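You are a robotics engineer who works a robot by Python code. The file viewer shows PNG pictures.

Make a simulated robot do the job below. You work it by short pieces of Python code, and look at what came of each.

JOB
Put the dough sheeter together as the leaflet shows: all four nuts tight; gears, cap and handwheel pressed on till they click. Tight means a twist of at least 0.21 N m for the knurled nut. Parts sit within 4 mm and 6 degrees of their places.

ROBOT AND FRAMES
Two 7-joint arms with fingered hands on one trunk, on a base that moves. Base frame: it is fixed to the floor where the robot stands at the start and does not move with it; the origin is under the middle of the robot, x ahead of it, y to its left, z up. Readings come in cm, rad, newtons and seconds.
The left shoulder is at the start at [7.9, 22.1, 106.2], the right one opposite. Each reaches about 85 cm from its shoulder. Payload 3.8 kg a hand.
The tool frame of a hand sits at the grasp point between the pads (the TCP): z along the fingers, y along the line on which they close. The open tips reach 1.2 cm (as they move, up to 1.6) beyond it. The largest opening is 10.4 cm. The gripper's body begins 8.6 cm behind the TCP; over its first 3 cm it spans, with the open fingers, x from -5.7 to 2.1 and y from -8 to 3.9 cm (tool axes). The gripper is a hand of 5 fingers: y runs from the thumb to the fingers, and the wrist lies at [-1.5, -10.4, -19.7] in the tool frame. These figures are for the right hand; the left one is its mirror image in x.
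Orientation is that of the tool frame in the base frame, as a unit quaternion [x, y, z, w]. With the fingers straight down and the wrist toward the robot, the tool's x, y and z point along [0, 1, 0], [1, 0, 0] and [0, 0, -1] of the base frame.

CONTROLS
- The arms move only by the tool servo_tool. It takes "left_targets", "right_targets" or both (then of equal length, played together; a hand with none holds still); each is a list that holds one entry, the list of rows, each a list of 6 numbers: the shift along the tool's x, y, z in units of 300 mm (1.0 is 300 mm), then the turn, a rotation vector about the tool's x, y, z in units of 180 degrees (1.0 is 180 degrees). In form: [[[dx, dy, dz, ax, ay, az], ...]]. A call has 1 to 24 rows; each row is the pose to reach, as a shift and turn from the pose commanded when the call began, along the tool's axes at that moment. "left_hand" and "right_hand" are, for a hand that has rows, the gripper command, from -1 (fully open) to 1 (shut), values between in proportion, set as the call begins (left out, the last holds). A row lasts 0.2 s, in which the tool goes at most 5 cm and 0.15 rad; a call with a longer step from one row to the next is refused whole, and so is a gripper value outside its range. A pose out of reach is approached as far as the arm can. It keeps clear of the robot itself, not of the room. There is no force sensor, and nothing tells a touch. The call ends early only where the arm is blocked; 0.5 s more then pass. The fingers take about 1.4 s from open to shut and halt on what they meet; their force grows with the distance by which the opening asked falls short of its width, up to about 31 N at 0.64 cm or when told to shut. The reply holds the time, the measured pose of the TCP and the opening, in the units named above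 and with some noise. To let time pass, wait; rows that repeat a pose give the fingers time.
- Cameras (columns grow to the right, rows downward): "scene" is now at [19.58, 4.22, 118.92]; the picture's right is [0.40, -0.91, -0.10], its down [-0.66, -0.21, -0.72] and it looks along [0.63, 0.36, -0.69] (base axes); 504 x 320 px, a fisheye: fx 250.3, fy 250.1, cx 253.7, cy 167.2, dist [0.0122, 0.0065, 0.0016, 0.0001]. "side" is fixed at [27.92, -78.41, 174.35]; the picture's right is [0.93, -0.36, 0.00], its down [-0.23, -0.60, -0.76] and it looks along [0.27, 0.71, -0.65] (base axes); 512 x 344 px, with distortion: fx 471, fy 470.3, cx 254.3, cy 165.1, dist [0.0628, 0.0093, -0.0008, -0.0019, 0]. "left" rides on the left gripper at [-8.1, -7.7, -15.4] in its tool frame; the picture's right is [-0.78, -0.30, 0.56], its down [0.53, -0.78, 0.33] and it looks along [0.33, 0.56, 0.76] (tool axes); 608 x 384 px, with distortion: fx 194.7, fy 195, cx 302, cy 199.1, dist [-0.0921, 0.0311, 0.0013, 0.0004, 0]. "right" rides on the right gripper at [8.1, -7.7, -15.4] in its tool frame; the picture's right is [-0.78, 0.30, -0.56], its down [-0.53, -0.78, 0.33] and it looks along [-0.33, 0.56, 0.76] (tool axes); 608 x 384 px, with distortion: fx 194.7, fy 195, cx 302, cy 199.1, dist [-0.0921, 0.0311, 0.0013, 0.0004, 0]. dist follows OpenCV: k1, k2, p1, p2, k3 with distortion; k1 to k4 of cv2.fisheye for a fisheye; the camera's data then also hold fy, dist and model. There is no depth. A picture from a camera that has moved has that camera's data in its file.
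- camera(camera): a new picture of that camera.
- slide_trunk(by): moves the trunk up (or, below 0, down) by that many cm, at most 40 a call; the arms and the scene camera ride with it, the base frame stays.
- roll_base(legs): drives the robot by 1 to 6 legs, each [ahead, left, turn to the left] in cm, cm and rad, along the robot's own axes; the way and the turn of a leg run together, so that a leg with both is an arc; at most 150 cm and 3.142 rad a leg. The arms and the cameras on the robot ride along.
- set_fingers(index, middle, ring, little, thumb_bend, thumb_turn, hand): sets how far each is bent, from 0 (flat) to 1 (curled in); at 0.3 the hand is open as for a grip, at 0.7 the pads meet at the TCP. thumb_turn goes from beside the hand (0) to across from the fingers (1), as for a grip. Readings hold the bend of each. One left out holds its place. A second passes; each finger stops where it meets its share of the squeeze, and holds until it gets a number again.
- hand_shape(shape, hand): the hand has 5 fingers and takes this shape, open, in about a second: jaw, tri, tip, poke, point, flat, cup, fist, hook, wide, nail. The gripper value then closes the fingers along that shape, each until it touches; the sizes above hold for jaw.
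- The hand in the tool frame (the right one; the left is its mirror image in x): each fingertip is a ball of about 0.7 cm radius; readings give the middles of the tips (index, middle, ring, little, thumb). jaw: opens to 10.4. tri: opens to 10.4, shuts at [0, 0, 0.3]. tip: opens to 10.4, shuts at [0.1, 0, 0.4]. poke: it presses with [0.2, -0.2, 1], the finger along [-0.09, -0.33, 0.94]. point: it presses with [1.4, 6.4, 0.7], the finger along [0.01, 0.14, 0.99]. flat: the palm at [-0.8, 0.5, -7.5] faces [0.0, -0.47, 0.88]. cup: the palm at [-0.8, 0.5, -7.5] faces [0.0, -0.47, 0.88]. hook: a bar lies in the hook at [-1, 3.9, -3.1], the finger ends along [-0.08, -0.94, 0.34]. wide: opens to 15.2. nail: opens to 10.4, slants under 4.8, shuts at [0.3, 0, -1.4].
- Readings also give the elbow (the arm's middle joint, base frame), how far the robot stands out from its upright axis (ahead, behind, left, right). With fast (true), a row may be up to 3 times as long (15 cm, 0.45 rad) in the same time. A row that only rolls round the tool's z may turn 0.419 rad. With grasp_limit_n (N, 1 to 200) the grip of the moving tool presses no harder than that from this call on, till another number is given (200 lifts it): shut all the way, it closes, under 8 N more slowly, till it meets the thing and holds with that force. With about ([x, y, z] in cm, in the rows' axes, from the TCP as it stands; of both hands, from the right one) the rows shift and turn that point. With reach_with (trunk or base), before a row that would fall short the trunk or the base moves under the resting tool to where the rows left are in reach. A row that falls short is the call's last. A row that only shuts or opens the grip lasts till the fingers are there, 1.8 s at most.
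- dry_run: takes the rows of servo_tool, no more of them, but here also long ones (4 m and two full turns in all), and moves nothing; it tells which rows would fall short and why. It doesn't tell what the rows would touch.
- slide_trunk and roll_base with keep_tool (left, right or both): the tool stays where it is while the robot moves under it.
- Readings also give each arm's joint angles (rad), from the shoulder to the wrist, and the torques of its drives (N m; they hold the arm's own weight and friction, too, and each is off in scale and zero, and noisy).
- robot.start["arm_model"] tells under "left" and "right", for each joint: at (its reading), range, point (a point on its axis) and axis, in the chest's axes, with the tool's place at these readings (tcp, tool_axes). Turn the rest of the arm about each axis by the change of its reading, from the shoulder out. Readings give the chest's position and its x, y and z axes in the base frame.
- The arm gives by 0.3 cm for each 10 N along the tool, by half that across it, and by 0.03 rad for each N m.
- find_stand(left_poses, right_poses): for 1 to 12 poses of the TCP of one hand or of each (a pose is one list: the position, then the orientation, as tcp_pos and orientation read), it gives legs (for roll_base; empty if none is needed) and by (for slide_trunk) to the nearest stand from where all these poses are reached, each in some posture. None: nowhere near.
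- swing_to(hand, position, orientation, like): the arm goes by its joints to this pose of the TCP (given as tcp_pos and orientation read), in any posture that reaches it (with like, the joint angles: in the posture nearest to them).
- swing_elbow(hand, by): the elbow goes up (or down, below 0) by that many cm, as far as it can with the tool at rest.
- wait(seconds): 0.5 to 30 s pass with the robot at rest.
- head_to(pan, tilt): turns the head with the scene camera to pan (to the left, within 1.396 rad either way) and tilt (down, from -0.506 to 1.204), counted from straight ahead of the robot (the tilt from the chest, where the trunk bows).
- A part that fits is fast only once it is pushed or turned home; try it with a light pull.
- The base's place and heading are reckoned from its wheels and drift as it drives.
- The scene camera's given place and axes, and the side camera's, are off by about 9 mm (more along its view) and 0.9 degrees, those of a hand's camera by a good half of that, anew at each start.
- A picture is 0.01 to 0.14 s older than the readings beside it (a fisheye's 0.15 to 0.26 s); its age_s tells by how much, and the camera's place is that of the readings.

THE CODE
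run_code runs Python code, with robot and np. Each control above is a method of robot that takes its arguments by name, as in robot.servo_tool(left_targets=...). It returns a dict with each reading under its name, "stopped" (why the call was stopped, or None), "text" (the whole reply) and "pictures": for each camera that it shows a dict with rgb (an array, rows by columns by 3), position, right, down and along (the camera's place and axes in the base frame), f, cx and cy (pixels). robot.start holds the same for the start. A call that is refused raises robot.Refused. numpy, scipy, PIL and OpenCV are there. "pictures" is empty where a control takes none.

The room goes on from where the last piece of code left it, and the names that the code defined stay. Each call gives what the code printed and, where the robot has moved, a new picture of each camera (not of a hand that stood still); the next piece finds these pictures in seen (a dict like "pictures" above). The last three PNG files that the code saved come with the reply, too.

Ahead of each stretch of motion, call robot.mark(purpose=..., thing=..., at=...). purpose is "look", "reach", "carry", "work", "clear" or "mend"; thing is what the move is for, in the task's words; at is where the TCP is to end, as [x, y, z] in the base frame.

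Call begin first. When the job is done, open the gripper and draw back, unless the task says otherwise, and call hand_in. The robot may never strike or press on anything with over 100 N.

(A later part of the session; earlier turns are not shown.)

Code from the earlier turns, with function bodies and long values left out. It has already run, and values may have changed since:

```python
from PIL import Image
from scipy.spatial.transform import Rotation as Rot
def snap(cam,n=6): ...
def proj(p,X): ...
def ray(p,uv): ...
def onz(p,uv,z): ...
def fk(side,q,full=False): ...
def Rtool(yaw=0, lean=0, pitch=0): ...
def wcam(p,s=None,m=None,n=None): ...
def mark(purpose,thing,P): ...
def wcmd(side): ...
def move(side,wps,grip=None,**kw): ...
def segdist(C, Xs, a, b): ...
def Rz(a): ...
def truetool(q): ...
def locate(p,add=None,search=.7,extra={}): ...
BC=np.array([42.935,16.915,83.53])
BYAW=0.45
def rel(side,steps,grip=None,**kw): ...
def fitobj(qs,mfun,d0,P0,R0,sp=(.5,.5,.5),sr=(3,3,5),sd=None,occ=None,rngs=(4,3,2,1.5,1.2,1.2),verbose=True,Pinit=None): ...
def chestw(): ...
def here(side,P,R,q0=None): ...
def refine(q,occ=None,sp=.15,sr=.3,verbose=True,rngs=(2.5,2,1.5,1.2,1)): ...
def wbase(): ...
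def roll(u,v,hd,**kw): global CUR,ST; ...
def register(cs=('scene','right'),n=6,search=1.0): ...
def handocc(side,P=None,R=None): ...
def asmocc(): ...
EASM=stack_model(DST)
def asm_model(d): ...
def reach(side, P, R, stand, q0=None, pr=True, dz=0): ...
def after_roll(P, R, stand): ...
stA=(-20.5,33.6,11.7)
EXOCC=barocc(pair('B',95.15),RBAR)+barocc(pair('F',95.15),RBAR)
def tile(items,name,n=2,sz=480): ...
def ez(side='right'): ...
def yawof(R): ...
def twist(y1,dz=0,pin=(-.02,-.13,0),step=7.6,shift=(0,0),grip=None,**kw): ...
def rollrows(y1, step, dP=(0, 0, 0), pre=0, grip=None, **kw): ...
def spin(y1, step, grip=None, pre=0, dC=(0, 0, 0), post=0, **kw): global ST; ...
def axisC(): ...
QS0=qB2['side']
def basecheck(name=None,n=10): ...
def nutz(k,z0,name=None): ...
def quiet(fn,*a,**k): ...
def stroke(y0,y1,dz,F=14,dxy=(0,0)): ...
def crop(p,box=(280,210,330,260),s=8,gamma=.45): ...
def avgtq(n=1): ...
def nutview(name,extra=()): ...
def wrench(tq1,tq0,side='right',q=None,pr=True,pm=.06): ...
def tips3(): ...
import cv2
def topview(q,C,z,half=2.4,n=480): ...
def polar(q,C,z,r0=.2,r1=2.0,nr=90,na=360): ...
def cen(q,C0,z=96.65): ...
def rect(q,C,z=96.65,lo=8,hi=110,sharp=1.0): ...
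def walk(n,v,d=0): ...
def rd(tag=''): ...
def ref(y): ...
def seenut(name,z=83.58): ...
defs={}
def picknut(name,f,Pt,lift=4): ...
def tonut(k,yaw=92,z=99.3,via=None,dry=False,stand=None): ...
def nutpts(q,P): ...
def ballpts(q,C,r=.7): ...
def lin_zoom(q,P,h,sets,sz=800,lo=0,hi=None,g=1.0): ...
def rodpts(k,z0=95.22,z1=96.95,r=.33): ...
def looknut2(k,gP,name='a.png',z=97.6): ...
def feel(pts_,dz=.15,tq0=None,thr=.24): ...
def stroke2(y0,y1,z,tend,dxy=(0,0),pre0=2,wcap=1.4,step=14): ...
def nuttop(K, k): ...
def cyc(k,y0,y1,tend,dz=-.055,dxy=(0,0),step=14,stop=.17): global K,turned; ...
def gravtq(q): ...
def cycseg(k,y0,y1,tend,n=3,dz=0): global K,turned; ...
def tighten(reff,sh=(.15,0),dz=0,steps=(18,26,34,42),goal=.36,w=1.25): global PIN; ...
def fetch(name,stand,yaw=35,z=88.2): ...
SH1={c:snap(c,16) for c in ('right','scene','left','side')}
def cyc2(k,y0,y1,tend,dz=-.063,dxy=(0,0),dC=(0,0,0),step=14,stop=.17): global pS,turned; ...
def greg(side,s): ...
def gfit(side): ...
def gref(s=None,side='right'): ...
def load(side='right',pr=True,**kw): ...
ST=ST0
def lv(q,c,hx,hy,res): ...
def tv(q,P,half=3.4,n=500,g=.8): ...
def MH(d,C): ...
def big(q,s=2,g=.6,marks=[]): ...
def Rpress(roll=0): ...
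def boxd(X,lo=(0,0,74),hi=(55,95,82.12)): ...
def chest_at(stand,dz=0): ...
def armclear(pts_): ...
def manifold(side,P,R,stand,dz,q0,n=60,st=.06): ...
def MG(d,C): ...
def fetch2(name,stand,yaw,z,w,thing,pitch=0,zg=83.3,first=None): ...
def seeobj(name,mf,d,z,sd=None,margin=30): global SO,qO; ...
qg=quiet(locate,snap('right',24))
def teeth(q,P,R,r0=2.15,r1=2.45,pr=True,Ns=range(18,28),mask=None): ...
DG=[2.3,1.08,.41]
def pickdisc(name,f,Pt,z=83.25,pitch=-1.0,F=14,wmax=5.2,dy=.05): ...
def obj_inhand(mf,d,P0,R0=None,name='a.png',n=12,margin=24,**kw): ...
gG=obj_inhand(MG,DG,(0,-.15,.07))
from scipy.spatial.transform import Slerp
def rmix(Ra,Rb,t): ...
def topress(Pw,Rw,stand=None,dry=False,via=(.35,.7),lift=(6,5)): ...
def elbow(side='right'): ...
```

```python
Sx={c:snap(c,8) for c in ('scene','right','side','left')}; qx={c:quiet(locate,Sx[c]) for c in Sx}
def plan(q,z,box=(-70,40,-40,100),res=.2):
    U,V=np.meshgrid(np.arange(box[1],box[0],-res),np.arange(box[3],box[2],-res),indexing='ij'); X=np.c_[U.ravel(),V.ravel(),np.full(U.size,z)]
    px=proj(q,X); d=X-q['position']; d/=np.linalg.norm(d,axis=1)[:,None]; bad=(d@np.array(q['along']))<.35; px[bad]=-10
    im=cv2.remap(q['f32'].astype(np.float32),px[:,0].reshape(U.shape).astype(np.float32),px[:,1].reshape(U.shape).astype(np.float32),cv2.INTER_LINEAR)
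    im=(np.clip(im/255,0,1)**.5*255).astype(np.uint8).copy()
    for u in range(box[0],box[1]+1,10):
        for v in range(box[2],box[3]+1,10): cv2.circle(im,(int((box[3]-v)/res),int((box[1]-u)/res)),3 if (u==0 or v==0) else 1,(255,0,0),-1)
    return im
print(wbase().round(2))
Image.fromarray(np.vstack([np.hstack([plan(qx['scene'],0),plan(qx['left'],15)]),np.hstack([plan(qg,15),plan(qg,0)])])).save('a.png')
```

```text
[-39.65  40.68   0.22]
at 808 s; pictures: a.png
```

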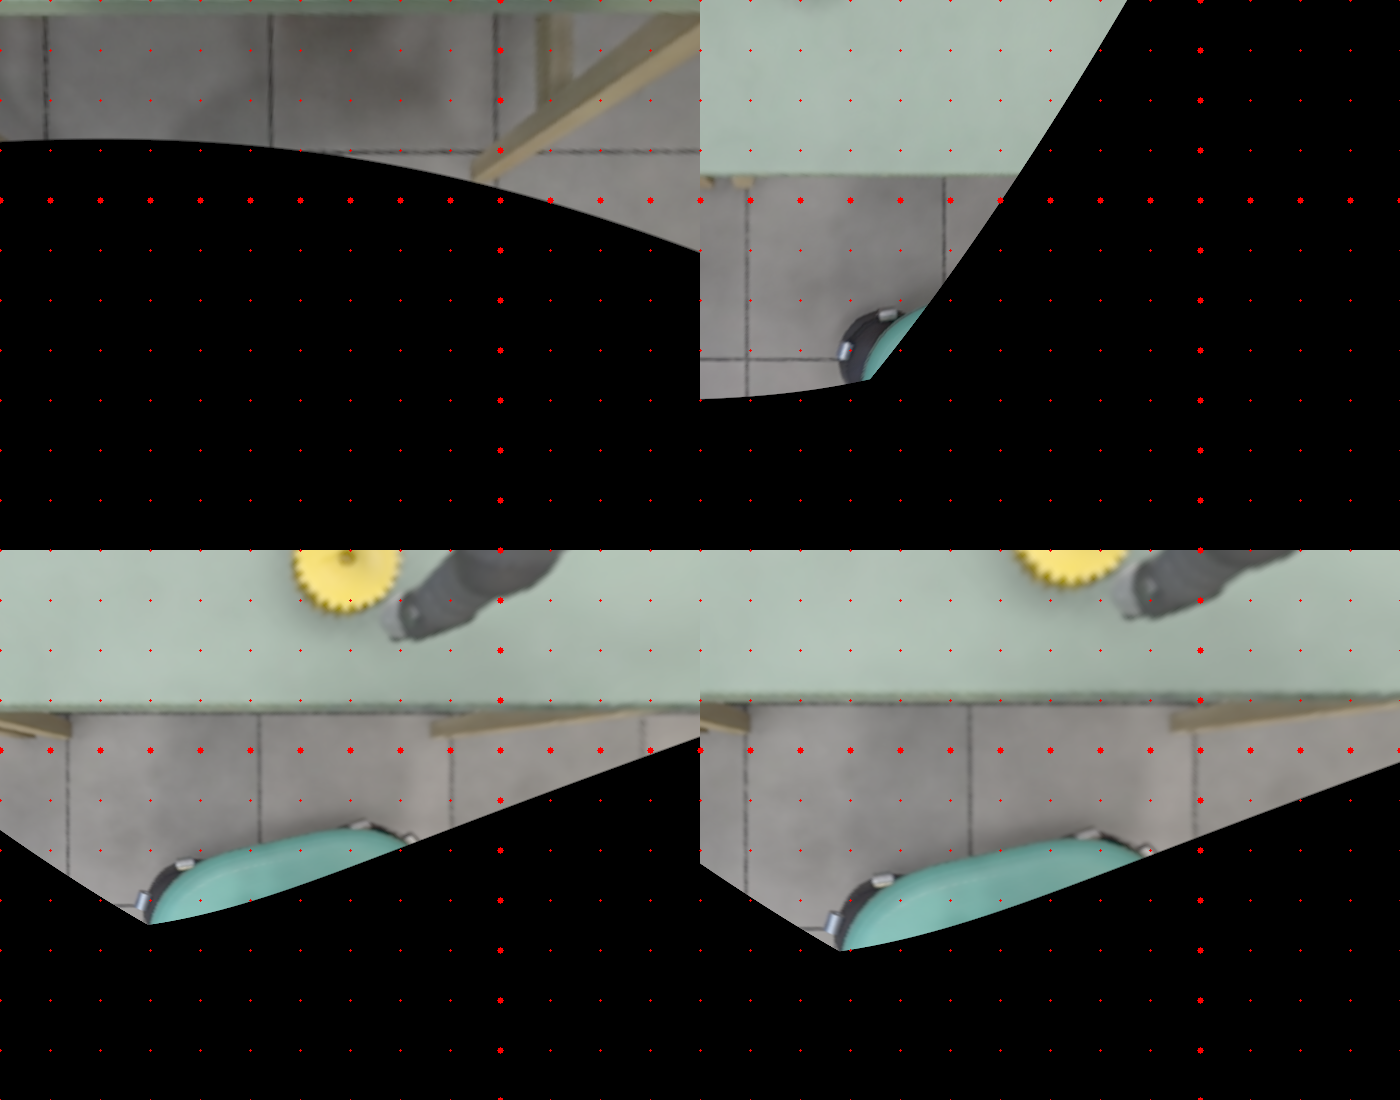

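```python
stD=(-27,10,0)
for P_ in ([43,-3.5,97],[43,-3.5,87.6],[43,5.3,87.6],[43,5.3,92.3],[43,-3,92.3]):
    q_,ep,er=reach('right',np.array(P_,float),Rpress(-10),stD)
    pc,Rc=chest_at(stD); print('    clear %.1f'%armclear(pc+fk('right',q_,True)[3]@Rc.T))
for y in (80,100,120): reach('right',np.array([7.1,15.1,83.3]),Rtool(y),stD,q0=[1.5,1.2,-1.1,2.1,1.8,-1.2,-.5])
Image.fromarray(big(qx['scene'],3)).save('a.png')
for px in ((398,240),(478,140),(440,190),(503,137)): print(px,onz(qx['scene'],px,0).round(0),onz(qx['scene'],px,85).round(0))
```

```text
(-27, 10, 0) [43.  -3.5 97. ] err 0.0 0.0 d 55 [ 0.92  0.22  0.02  1.14  1.7  -1.05  0.11] elbow [  1. -19.  88.]
    clear 12.1
(-27, 10, 0) [43.  -3.5 87.6] err 0.0 0.0 d 59 [ 0.9   0.15  0.11  0.88  1.73 -1.12 -0.19] elbow [  1. -17.  87.]
    clear 10.2
(-27, 10, 0) [43.   5.3 87.6] err 0.0 0.0 d 58 [ 0.86  0.07 -0.05  0.98  1.76 -0.93 -0.17] elbow [  0. -14.  86.]
    clear 7.2
(-27, 10, 0) [43.   5.3 92.3] err 0.0 0.0 d 56 [ 0.86  0.12 -0.11  1.11  1.73 -0.88 -0.  ] elbow [  0. -15.  86.]
    clear 8.4
(-27, 10, 0) [43.  -3.  92.3] err 0.0 0.0 d 57 [ 0.89  0.18  0.05  1.04  1.72 -1.07 -0.03] elbow [  0. -18.  87.]
    clear 10.9
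(-27, 10, 0) [ 7.1 15.1 83.3] err 0.0 0.0 d 32 [ 1.38  0.66 -1.36  2.28  1.18 -1.1   0.17] elbow [  3. -28.  98.]
(-27, 10, 0) [ 7.1 15.1 83.3] err 0.0 0.0 d 35 [ 1.37  0.62 -1.32  2.15  1.47 -1.13 -0.31] elbow [  4. -27.  98.]
(-27, 10, 0) [ 7.1 15.1 83.3] err 0.0 0.0 d 38 [ 1.39  0.53 -1.31  2.    1.69 -1.26 -0.73] elbow [  5. -25.  98.]
(398, 240) [[ 33. -78.   0.]] [[-4.  5. 85.]]
(478, 140) [[ 142. -351.    0.]] [[ 28. -76.  85.]]
(440, 190) [[  67. -159.    0.]] [[  6. -19.  85.]]
(503, 137) [[ 153. -482.    0.]] [[  31. -115.   85.]]
at 808 s; pictures: a.png
```

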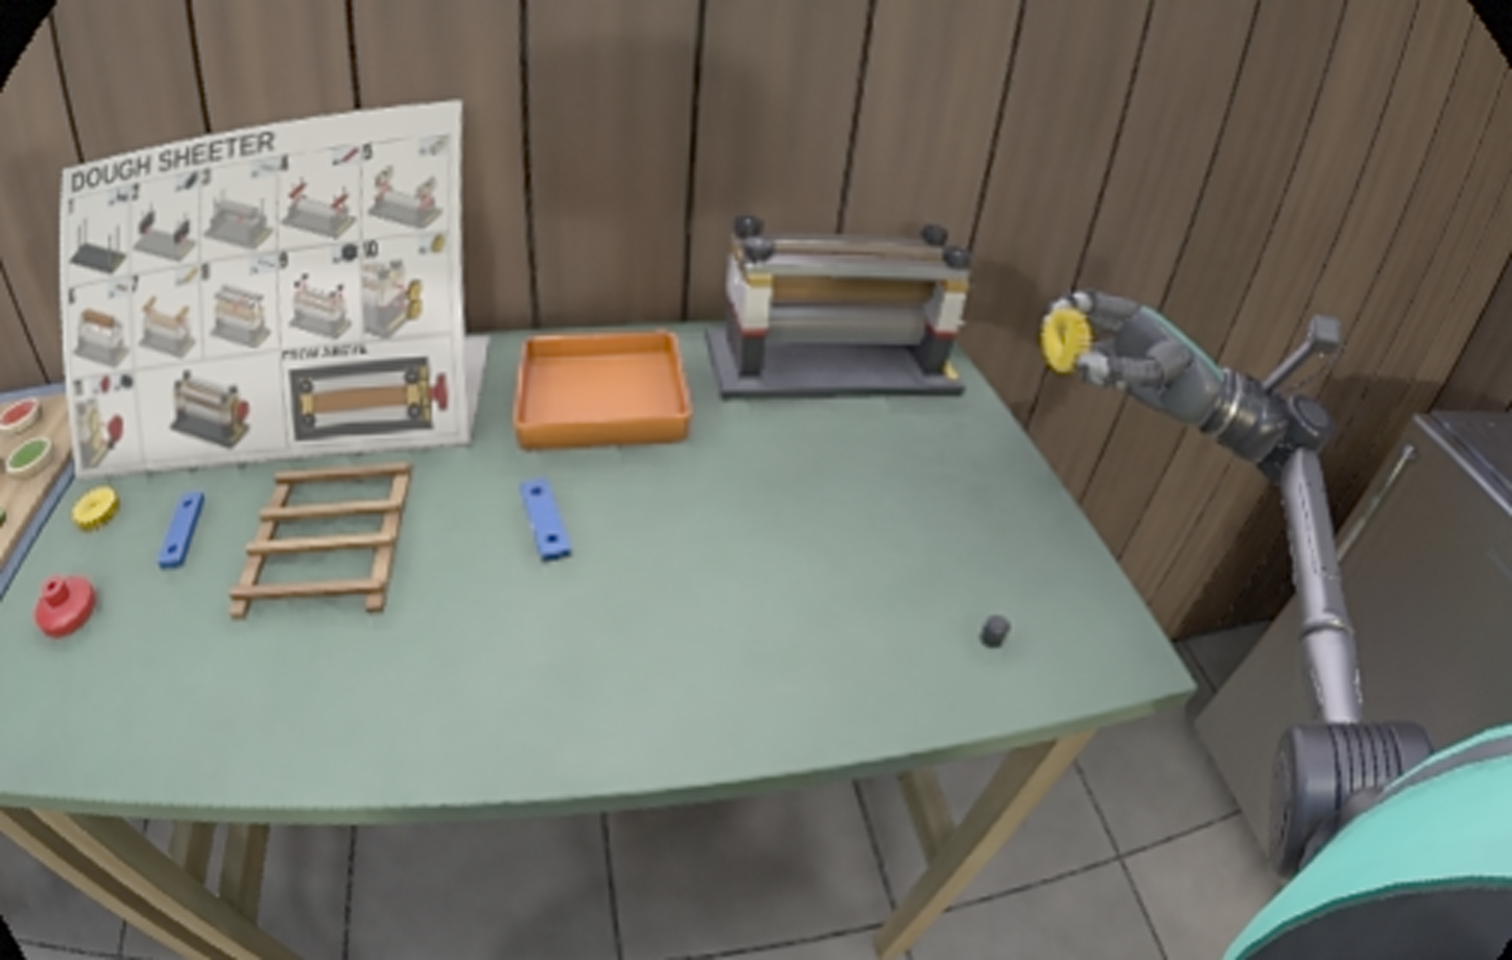

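```python
stD=(-24.5,9,0)
roll(*stD); S,q=register(n=8,search=2.0); elbow()
for P_ in ([43,-3.5,87.6],[43,5.3,87.6]): here('right',np.array(P_,float),Rpress(-10))
print(wcmd('right')[0].round(1))
```

```text
roll [ 11.66 -33.21  -0.22] stopped in leg 1: the robot was blocked (the scanner: something stands in the base's way); the commanded pose is now the measured one -> [-25.5  11.4] 1.5
stand shift [0. 0. 0.] {'scene': 0, 'right': 0}
elbow [ -8.3 -31.8  89.9] wrist [ 16.  -53.7  94.1] clear 24.4 chest [-21.8  11.5 108.8] [ 0.54  0.78  0.52  1.08  2.08 -1.44  0.09]
right [43.  -3.5 87.6] err 0.0 0.0 d 57 [ 0.8   0.19  0.16  1.02  1.74 -1.14 -0.13] elbow [  1. -16.  86.]
right [43.   5.3 87.6] err 0.0 0.0 d 56 [ 0.76  0.12 -0.01  1.11  1.75 -0.95 -0.11] elbow [  0. -14.  85.]
[ 29.4 -36.   96.9]
at 814 s; pictures: scene, right, left, side
```

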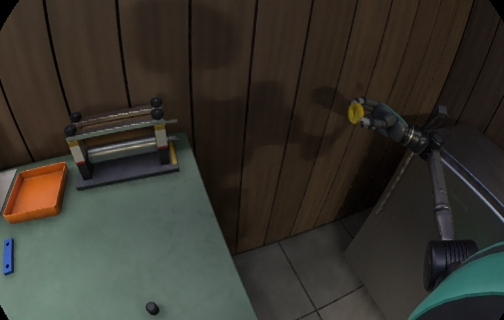

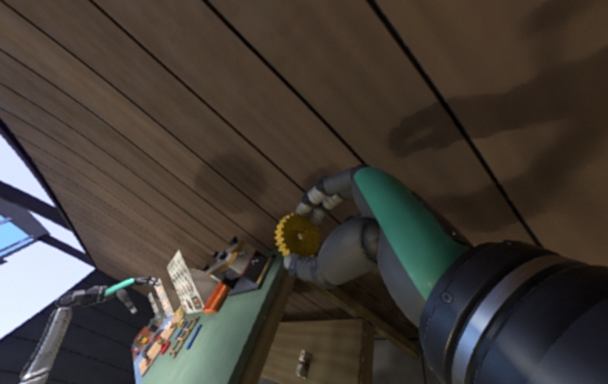

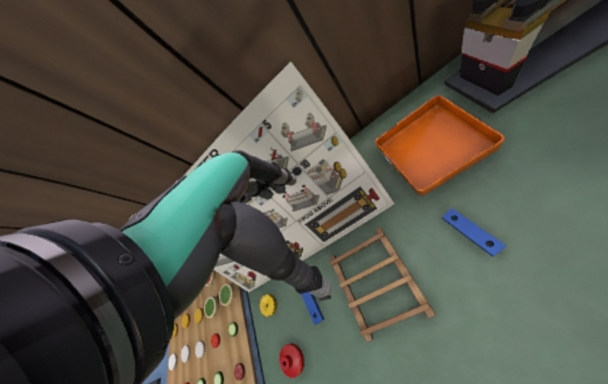

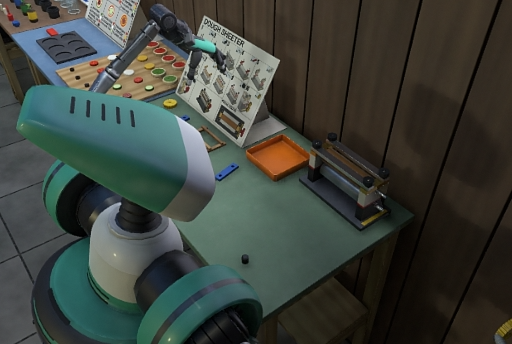

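```python
S,q=register(cs=('scene','left'),n=10,search=2.0); print(wbase().round(2))
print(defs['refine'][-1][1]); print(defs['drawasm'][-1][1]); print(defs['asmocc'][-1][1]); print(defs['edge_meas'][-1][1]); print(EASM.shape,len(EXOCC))
qs_=refine(q['scene'],asmocc()+EXOCC,sp=.5,sr=.4,verbose=True)
def visE(q,E=None,occ=None):
    E=EASM if E is None else E
    Rb=Rz(BYAW); X=np.r_[BC[:2],BC[2] if len(BC)>2 else 0]+E[:,:3]@Rb.T; v=q['position']-X; v/=np.linalg.norm(v,axis=1)[:,None]
    vis=np.maximum((v*(E[:,6:9]@Rb.T)).sum(1),(v*(E[:,9:12]@Rb.T)).sum(1))>.08
    for a,b,rad in (occ or []): vis&=segdist(q['position'],X,np.array(a,float),np.array(b,float))>rad
    return X[vis]
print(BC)
Image.fromarray(lin_zoom(qs_,[43,14,89],62,[(visE(qs_),(0,255,255))],sz=1300,g=.6,hi=200)).save('a.png')
```

```text
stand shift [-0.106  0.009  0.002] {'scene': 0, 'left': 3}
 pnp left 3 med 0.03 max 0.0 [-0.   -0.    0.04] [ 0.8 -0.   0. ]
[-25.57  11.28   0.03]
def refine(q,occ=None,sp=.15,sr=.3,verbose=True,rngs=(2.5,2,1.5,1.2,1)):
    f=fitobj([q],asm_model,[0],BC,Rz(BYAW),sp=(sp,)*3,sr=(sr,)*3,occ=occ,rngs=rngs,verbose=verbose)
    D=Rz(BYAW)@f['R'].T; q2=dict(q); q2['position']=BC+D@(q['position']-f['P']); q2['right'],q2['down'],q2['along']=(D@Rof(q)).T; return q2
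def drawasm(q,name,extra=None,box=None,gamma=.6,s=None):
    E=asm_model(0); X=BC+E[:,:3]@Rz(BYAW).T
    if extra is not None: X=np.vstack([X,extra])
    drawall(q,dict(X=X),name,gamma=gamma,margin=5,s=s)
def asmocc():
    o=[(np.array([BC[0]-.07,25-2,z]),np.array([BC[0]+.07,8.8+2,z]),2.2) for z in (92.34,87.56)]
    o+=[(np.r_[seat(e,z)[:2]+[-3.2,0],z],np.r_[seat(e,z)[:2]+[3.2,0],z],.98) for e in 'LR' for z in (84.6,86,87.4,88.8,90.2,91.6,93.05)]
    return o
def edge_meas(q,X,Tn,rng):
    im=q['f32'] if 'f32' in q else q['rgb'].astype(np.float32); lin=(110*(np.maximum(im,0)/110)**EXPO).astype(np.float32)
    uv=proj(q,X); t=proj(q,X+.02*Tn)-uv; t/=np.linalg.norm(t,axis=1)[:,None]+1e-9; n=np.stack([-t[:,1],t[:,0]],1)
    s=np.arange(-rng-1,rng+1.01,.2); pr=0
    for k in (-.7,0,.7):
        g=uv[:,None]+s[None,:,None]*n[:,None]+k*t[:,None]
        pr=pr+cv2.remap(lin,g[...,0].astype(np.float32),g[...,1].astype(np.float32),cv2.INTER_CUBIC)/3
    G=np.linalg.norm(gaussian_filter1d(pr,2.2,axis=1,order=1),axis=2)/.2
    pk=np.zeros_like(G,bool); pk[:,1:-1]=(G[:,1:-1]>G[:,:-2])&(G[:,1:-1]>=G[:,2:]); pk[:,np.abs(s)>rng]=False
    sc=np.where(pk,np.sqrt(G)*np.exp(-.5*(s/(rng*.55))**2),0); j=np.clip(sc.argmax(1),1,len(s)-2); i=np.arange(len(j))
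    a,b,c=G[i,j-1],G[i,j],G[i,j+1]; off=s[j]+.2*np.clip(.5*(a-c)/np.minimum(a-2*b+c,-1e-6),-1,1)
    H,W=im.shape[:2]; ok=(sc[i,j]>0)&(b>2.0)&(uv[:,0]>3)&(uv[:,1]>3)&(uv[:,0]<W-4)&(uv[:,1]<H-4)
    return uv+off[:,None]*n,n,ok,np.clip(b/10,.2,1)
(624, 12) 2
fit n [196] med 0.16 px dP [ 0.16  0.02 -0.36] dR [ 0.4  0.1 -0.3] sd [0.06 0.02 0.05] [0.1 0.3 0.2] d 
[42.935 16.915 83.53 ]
at 814 s; pictures: a.png
```

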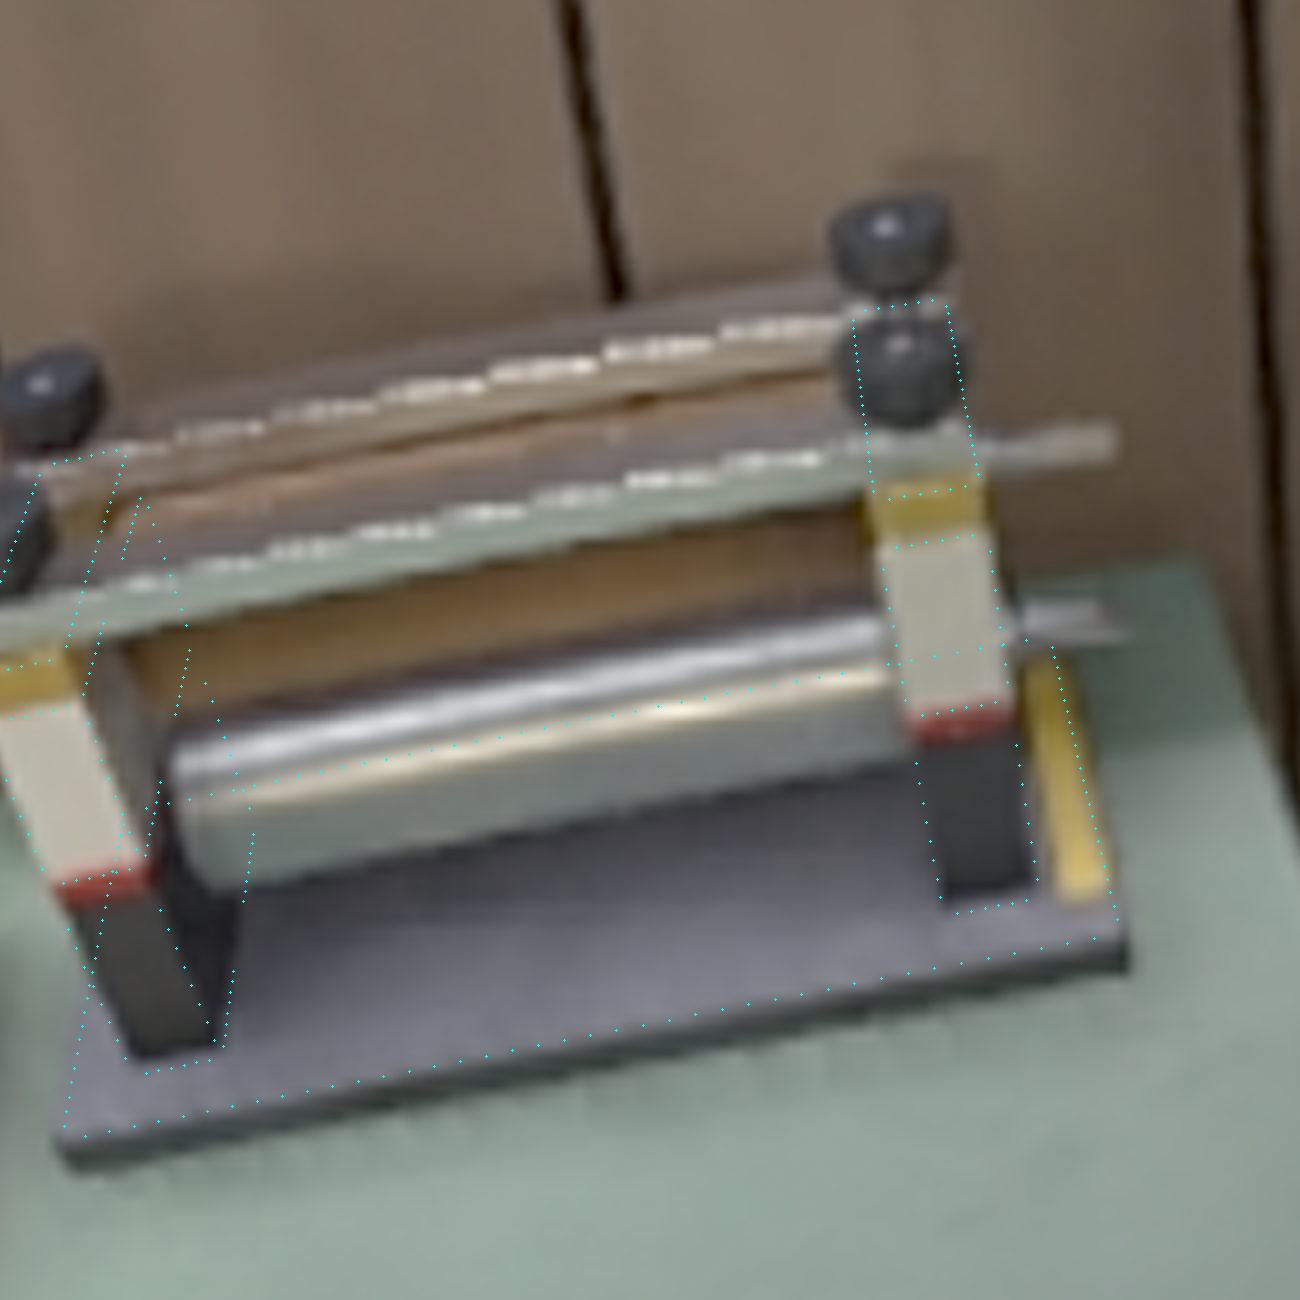

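```python
def onplane(q,px,n,d):
    o=q['position']; r_=ray(q,np.array(px,float)).reshape(3); n=np.array(n,float); return o+r_*(d-n@o)/(n@r_)
c_=proj(qs_,np.array([43,14,89.]))[0]
for p_ in ((1117,440),(1125,625),(985,455),(1015,625)): print(onplane(qs_,c_+(np.array(p_)/1299*124-62),(1,0,0),43.03).round(2))
RP=Rz(BYAW)@Rpress(-10); GIN=np.array([.08,-.21,.09])
Ph=np.array([43.05,-4,87.56])-RP@np.r_[GIN[:2],0]
P0,R0=wcmd('right')
move('right',[(np.array([39,-18,92.]),rmix(R0,RP,.65)),(Ph-[0,3,0],RP),(Ph,RP,.6)]); elbow(); rd(); load()
```

```text
[43.03  3.11 92.3 ]
[43.03  3.32 87.48]
[43.03  6.   92.43]
[43.03  5.81 87.97]
right t 817.6 P [43.25 -3.98 87.43] err [-0.02  0.01 -0.09] [ 0.4 -0.2  0.1] w 3.6 q [ 0.83  0.26  0.06  0.96  1.86 -1.11 -0.17]
elbow [  1.2 -17.8  86.4] wrist [ 33.4 -23.8  84.2] clear 10.8 chest [-21.9  11.4 108.8] [ 0.83  0.26  0.06  0.96  1.86 -1.11 -0.17]
 817.6 y   0 z87.52 e[-0.08 -0.04  0.01] w3.60 (0.97 2.43 0.39) (-0.81 2.52 0.39) (0.10 -2.76 0.25) [17.34, 3.84, 2.97, 6.11, 1.29, -0.13, -0.13]
  tool F [ 1.7 -0.4 -0.5] twist cw 0.12 +- 0.06 res [-1.5 -0.9 -0.2 -1.1  2.   0.5 -0.1]
at 818 s; pictures: scene, right, side
```

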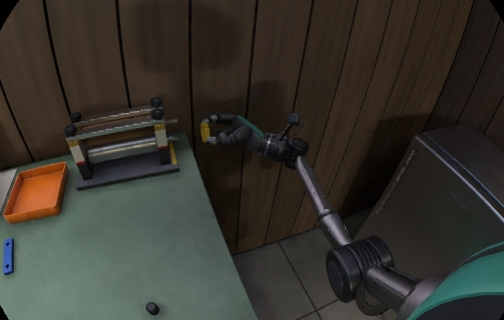

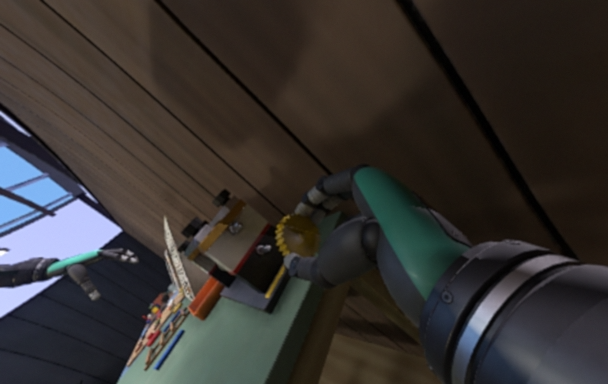

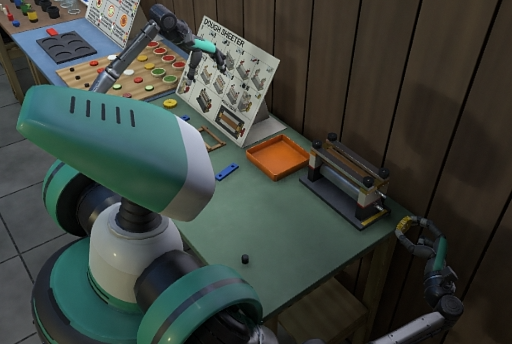

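```python
tq0=np.array(ST['right_joint torques'])
SA={c:snap(c,24) for c in ('right','scene','side')}; qA={c:wcam(SA[c]) for c in SA}
def stubpts(z,vt=3.25,u=43.03,r=.38):
    a=np.radians(np.arange(0,360,15)); return np.vstack([np.c_[u+r*np.cos(a),np.full(24,vt),z+r*np.sin(a)],np.c_[np.full(10,u),np.linspace(vt,6.3,10),np.full(10,z)]])
Pt,Rtt=truetool(qA['right']); ho=handocc('right',Pt,Rtt); Pg=Pt+Rtt@GIN; go=[(Pg,Pg+Rtt[:,2],2.7)]
qr=refine(qA['right'],asmocc()[:2]+ho+go+EXOCC,sp=.3,sr=.3,verbose=True,rngs=(4,3,2,1.5,1.2,1))
i1=lin_zoom(qr,[43,5,89.5],55,[(visE(qr),(0,255,255)),(stubpts(87.56),(255,0,255)),(stubpts(92.34),(255,0,255))],sz=1300,g=.6,hi=200)
Image.fromarray(i1).save('a.png')
Pt,Rtt=truetool(qr); print(Pt.round(2),(Pt-wcmd('right')[0]).round(2),np.degrees(Rot.from_matrix(Rtt@wcmd('right')[1].T).as_rotvec()).round(2))
qs_=refine(qA['scene'],asmocc()+EXOCC,sp=.3,sr=.3,verbose=True); qd=quiet(locate,SA['side'])
def gearpts(P,R,d=(2.45,1.08)):
    a=np.radians(np.arange(0,360,5)); return np.vstack([P+np.c_[r*np.cos(a),r*np.sin(a),np.full(len(a),h)]@R.T for r,h in ((d[0],0),(d[0],d[1]))]+[P+np.c_[.4*np.cos(a[::4]),.4*np.sin(a[::4]),np.full(len(a[::4]),h)]@R.T for h in (0,d[1])])
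Pg=Pt+Rtt@GIN
Image.fromarray(np.hstack([lin_zoom(q_,[43,0,89],h,[(gearpts(Pg,Rtt),(0,255,255)),(stubpts(87.56),(255,0,255)),(stubpts(92.34),(255,0,255))],sz=850,g=.6,hi=200) for q_,h in ((qs_,30),(qd,28))])).save('b.png')
```

```text
fit n [242] med 0.18 px dP [-0.33  0.1   0.25] dR [ 0.3 -0.3 -0.6] sd [0.01 0.06 0.01] [0.1 0.1 0.1] d 
[43.87 -3.96 87.42] [ 0.6   0.04 -0.09] [-0.08  0.05  0.56]
fit n [201] med 0.17 px dP [ 0.16  0.01 -0.35] dR [ 0.3  0.1 -0.2] sd [0.06 0.02 0.05] [0.1 0.2 0.2] d
at 818 s; pictures: a.png, b.png
```

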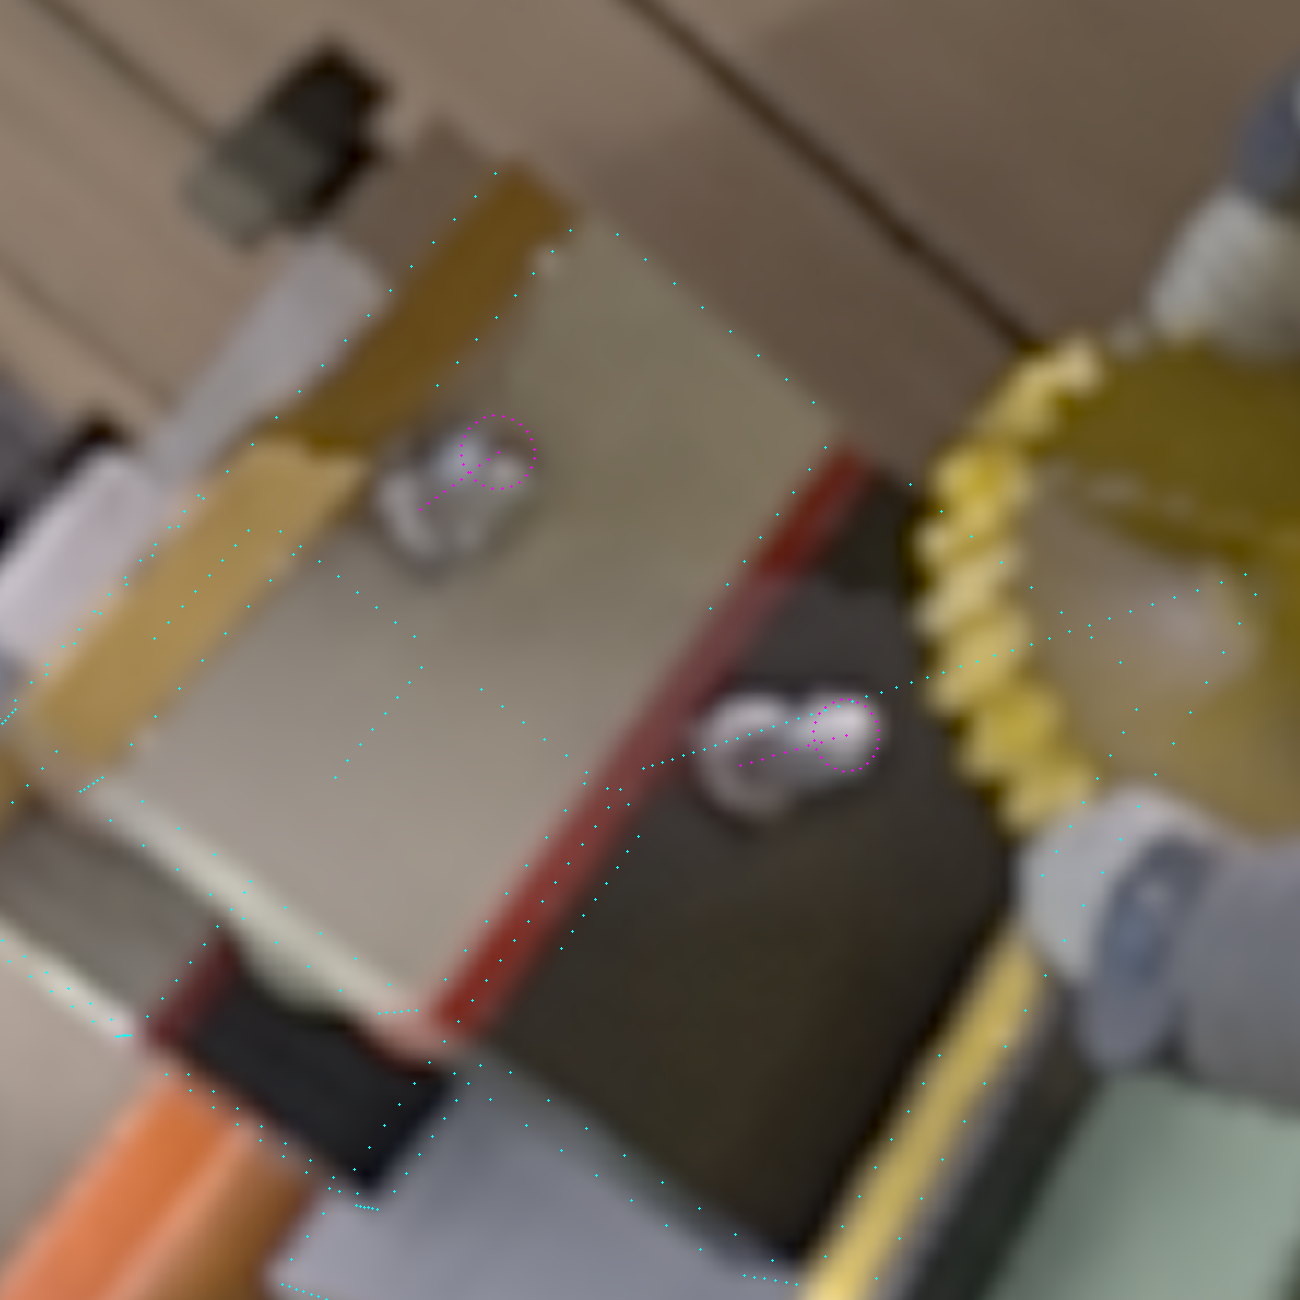

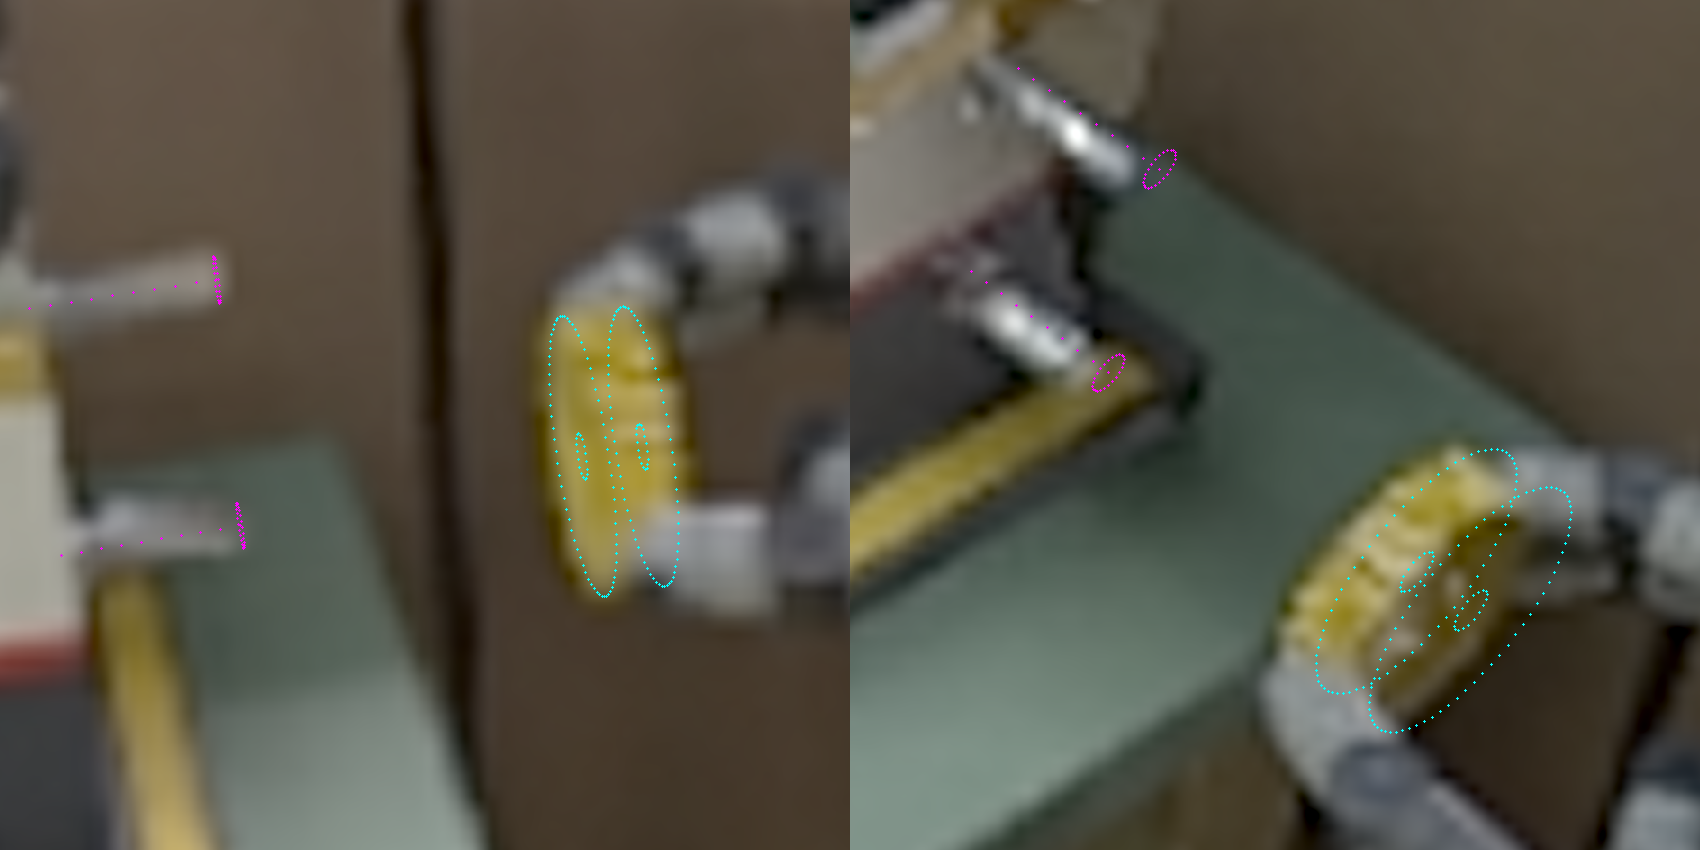

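```python
def sidecam(p): q_=dict(QS0); q_['f32']=p['f32']; q_['rgb']=p['rgb']; return q_
def lookp(gP,zs,partpts=None,name='a.png',n=16,gR=None,rad=2.7,ln=1.1,hs=(22,20,46),cv=2.5):
    S={c:snap(c,n) for c in ('right','scene','side')}; q0=wcam(S['right'])
    # start from the last known offset of the true tool
    q0=dict(q0); Pc,Rc=wcmd('right'); Pt,Rtt=truetool(q0); q0['position']=q0['position']+(Pc+OFFP-Pt)
    Pt,Rtt=truetool(q0); ho=handocc('right',Pt,Rtt); Pg=Pt+Rtt@gP; go=[(Pg,Pg+Rtt[:,2]*ln,rad)]
    qr=refine(q0,asmocc()[:2]+ho+go+EXOCC+PLACED,sp=.15,sr=.3,verbose=False,rngs=(2.5,2,1.5,1.2,1))
    Pt,Rtt=truetool(qr); Pg=Pt+Rtt@gP; Rg=Rtt if gR is None else Rtt@gR
    qs=refine(wcam(S['scene']),asmocc()+EXOCC+ho+go+PLACED,sp=.3,sr=.3,verbose=False); qd=sidecam(S['side'])
    print(' true-cmd',(Pt-Pc).round(2),np.degrees(Rot.from_matrix(Rtt@Rc.T).as_rotvec()).round(2),'part',Pg.round(2),'off',np.round([Pg[0]-43.03,Pg[2]-zs],2))
    pp=(partpts or gearpts)(Pg,Rg); sets=[(pp,(0,255,255)),(stubpts(87.56),(255,0,255)),(stubpts(92.34),(255,0,255))]
    ims=[lin_zoom(q_,[43,cv,zs+(.8 if zs<90 else -.8)],h,sets+([(visE(qr,occ=asmocc()[:2]),(0,255,0))] if q_ is qr else []),sz=700,g=.6,hi=200) for q_,h in zip((qs,qd,qr),hs)]
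    Image.fromarray(np.hstack(ims)).save(name); return dict(S=S,qr=qr,qs=qs,qd=qd,Pt=Pt,Rt=Rtt,Pg=Pg)
PLACED=[]; OFFP=np.array([.6,.04,-.09])
P0,R0=wcmd('right'); P1=P0+[-.62,5.4,.14]
move('right',[(P0+[-.55,2.5,.12],R0),(P1,R0,.4)],nmin=5); rd(); wrench(ST['right_joint torques'],tq0)
K=lookp(GIN,87.56)
```

```text
right t 819.2 P [42.6   1.48 87.7 ] err [-0.05  0.08  0.04] [ 0.2 -0.1  0.1] w 3.6 q [ 0.76  0.23 -0.05  1.1   1.88 -0.97 -0.13]
 819.2 y   0 z87.66 e[ 0.05 -0.04  0.08] w3.60 (0.97 2.43 0.39) (-0.81 2.52 0.39) (0.10 -2.76 0.25) [16.89, 2.93, 3.81, 5.98, 1.15, -0.06, -0.12]
  tool F [-0.4  0.4  0.1] twist cw 0.02 +- 0.06 res [-0.5 -1.5  1.8  0.2 -0.4 -0.1  0. ]
 true-cmd [ 0.83 -0.12 -0.05] [ 0.15 -0.12  1.  ] part [43.26  1.37 87.64] off [0.23 0.08]
at 819 s; pictures: scene, right, side
```

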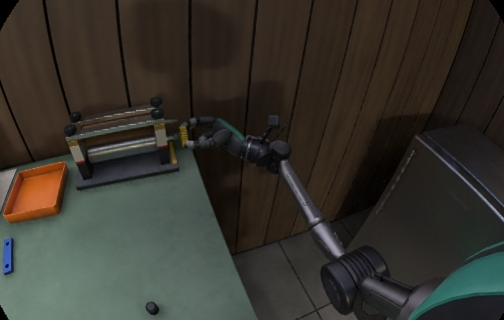

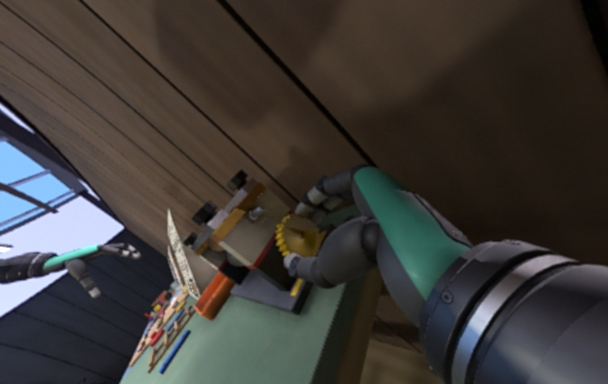

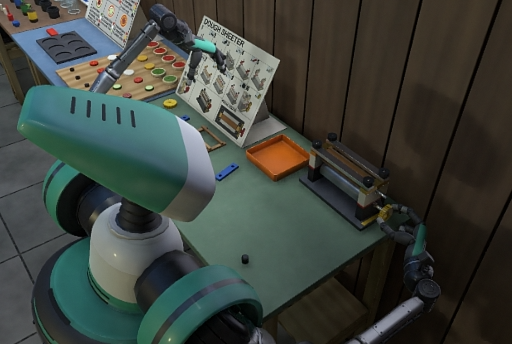

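```python
im=Image.open('a.png'); print(im.size); A3=np.array(im); Image.fromarray(A3[:,:1400]).save('b.png'); Image.fromarray(A3[:,1400:]).resize((1100,1100),Image.LANCZOS).save('c.png')
```

```text
(2100, 700)
at 819 s; pictures: b.png, c.png
```

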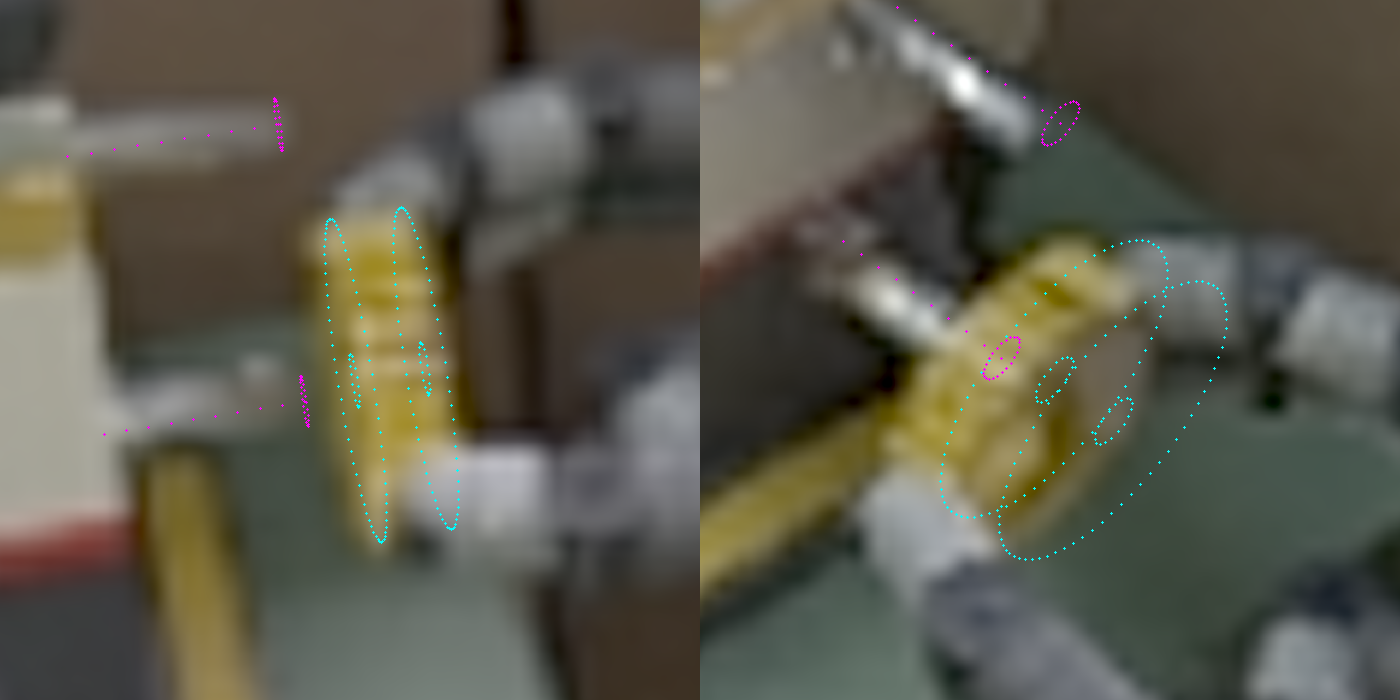

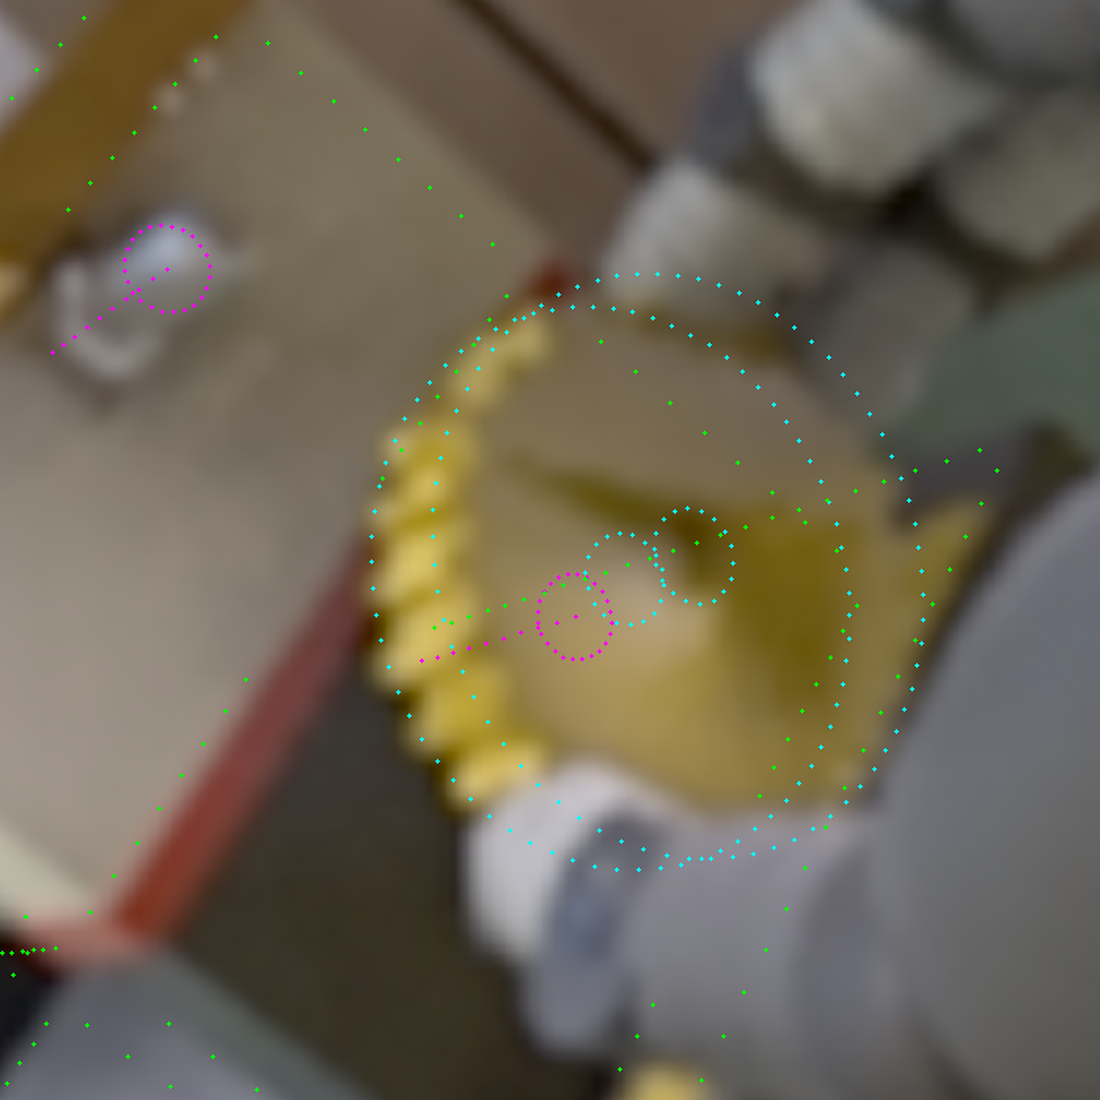

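```python
def cmpside(qa,qb,name='a.png',P=(43,15,88),h=58):
    ia=lin_zoom(qa,P,h,[],sz=800,g=.6,hi=200); ib=lin_zoom(qb,P,h,[],sz=800,g=.6,hi=200)
    ga=ia.mean(2); gb=ib.mean(2); Image.fromarray(np.hstack([np.stack([ga,gb,gb],-1).astype(np.uint8),lin_zoom(qb,P,h,[(visE(qb,occ=asmocc()[:2]),(0,255,0))],sz=800,g=.6,hi=200)])).save(name)
cmpside(QS0,sidecam(Sx['side']))
def machine(q,occ=[]):
    f=fitobj([q],asm_model,[0],BC,Rz(BYAW),sp=(.6,.6,.01),sr=(.01,.01,3),occ=asmocc()+EXOCC+occ,rngs=(4,3,2,1.5,1.2,1),verbose=False)
    print(' machine',f['P'].round(2),'yaw',np.degrees(Rot.from_matrix(f['R']).as_rotvec()[2]).round(2),len(f['k'][0])); return f
for nm,p_ in (('QS0',QS0),('H1 (after BL)',SH1['side']),('808',Sx['side']),('818',SA['side'])): print(nm,end=''); machine(sidecam(p_))
```

```text
QS0 machine [42.84 16.94 83.53] yaw 0.11 284
H1 (after BL) machine [42.79 17.07 83.53] yaw -0.74 254
808 machine [42.8  17.08 83.53] yaw -0.72 243
818 machine [42.77 17.07 83.53] yaw -0.73 244
at 819 s; pictures: a.png
```

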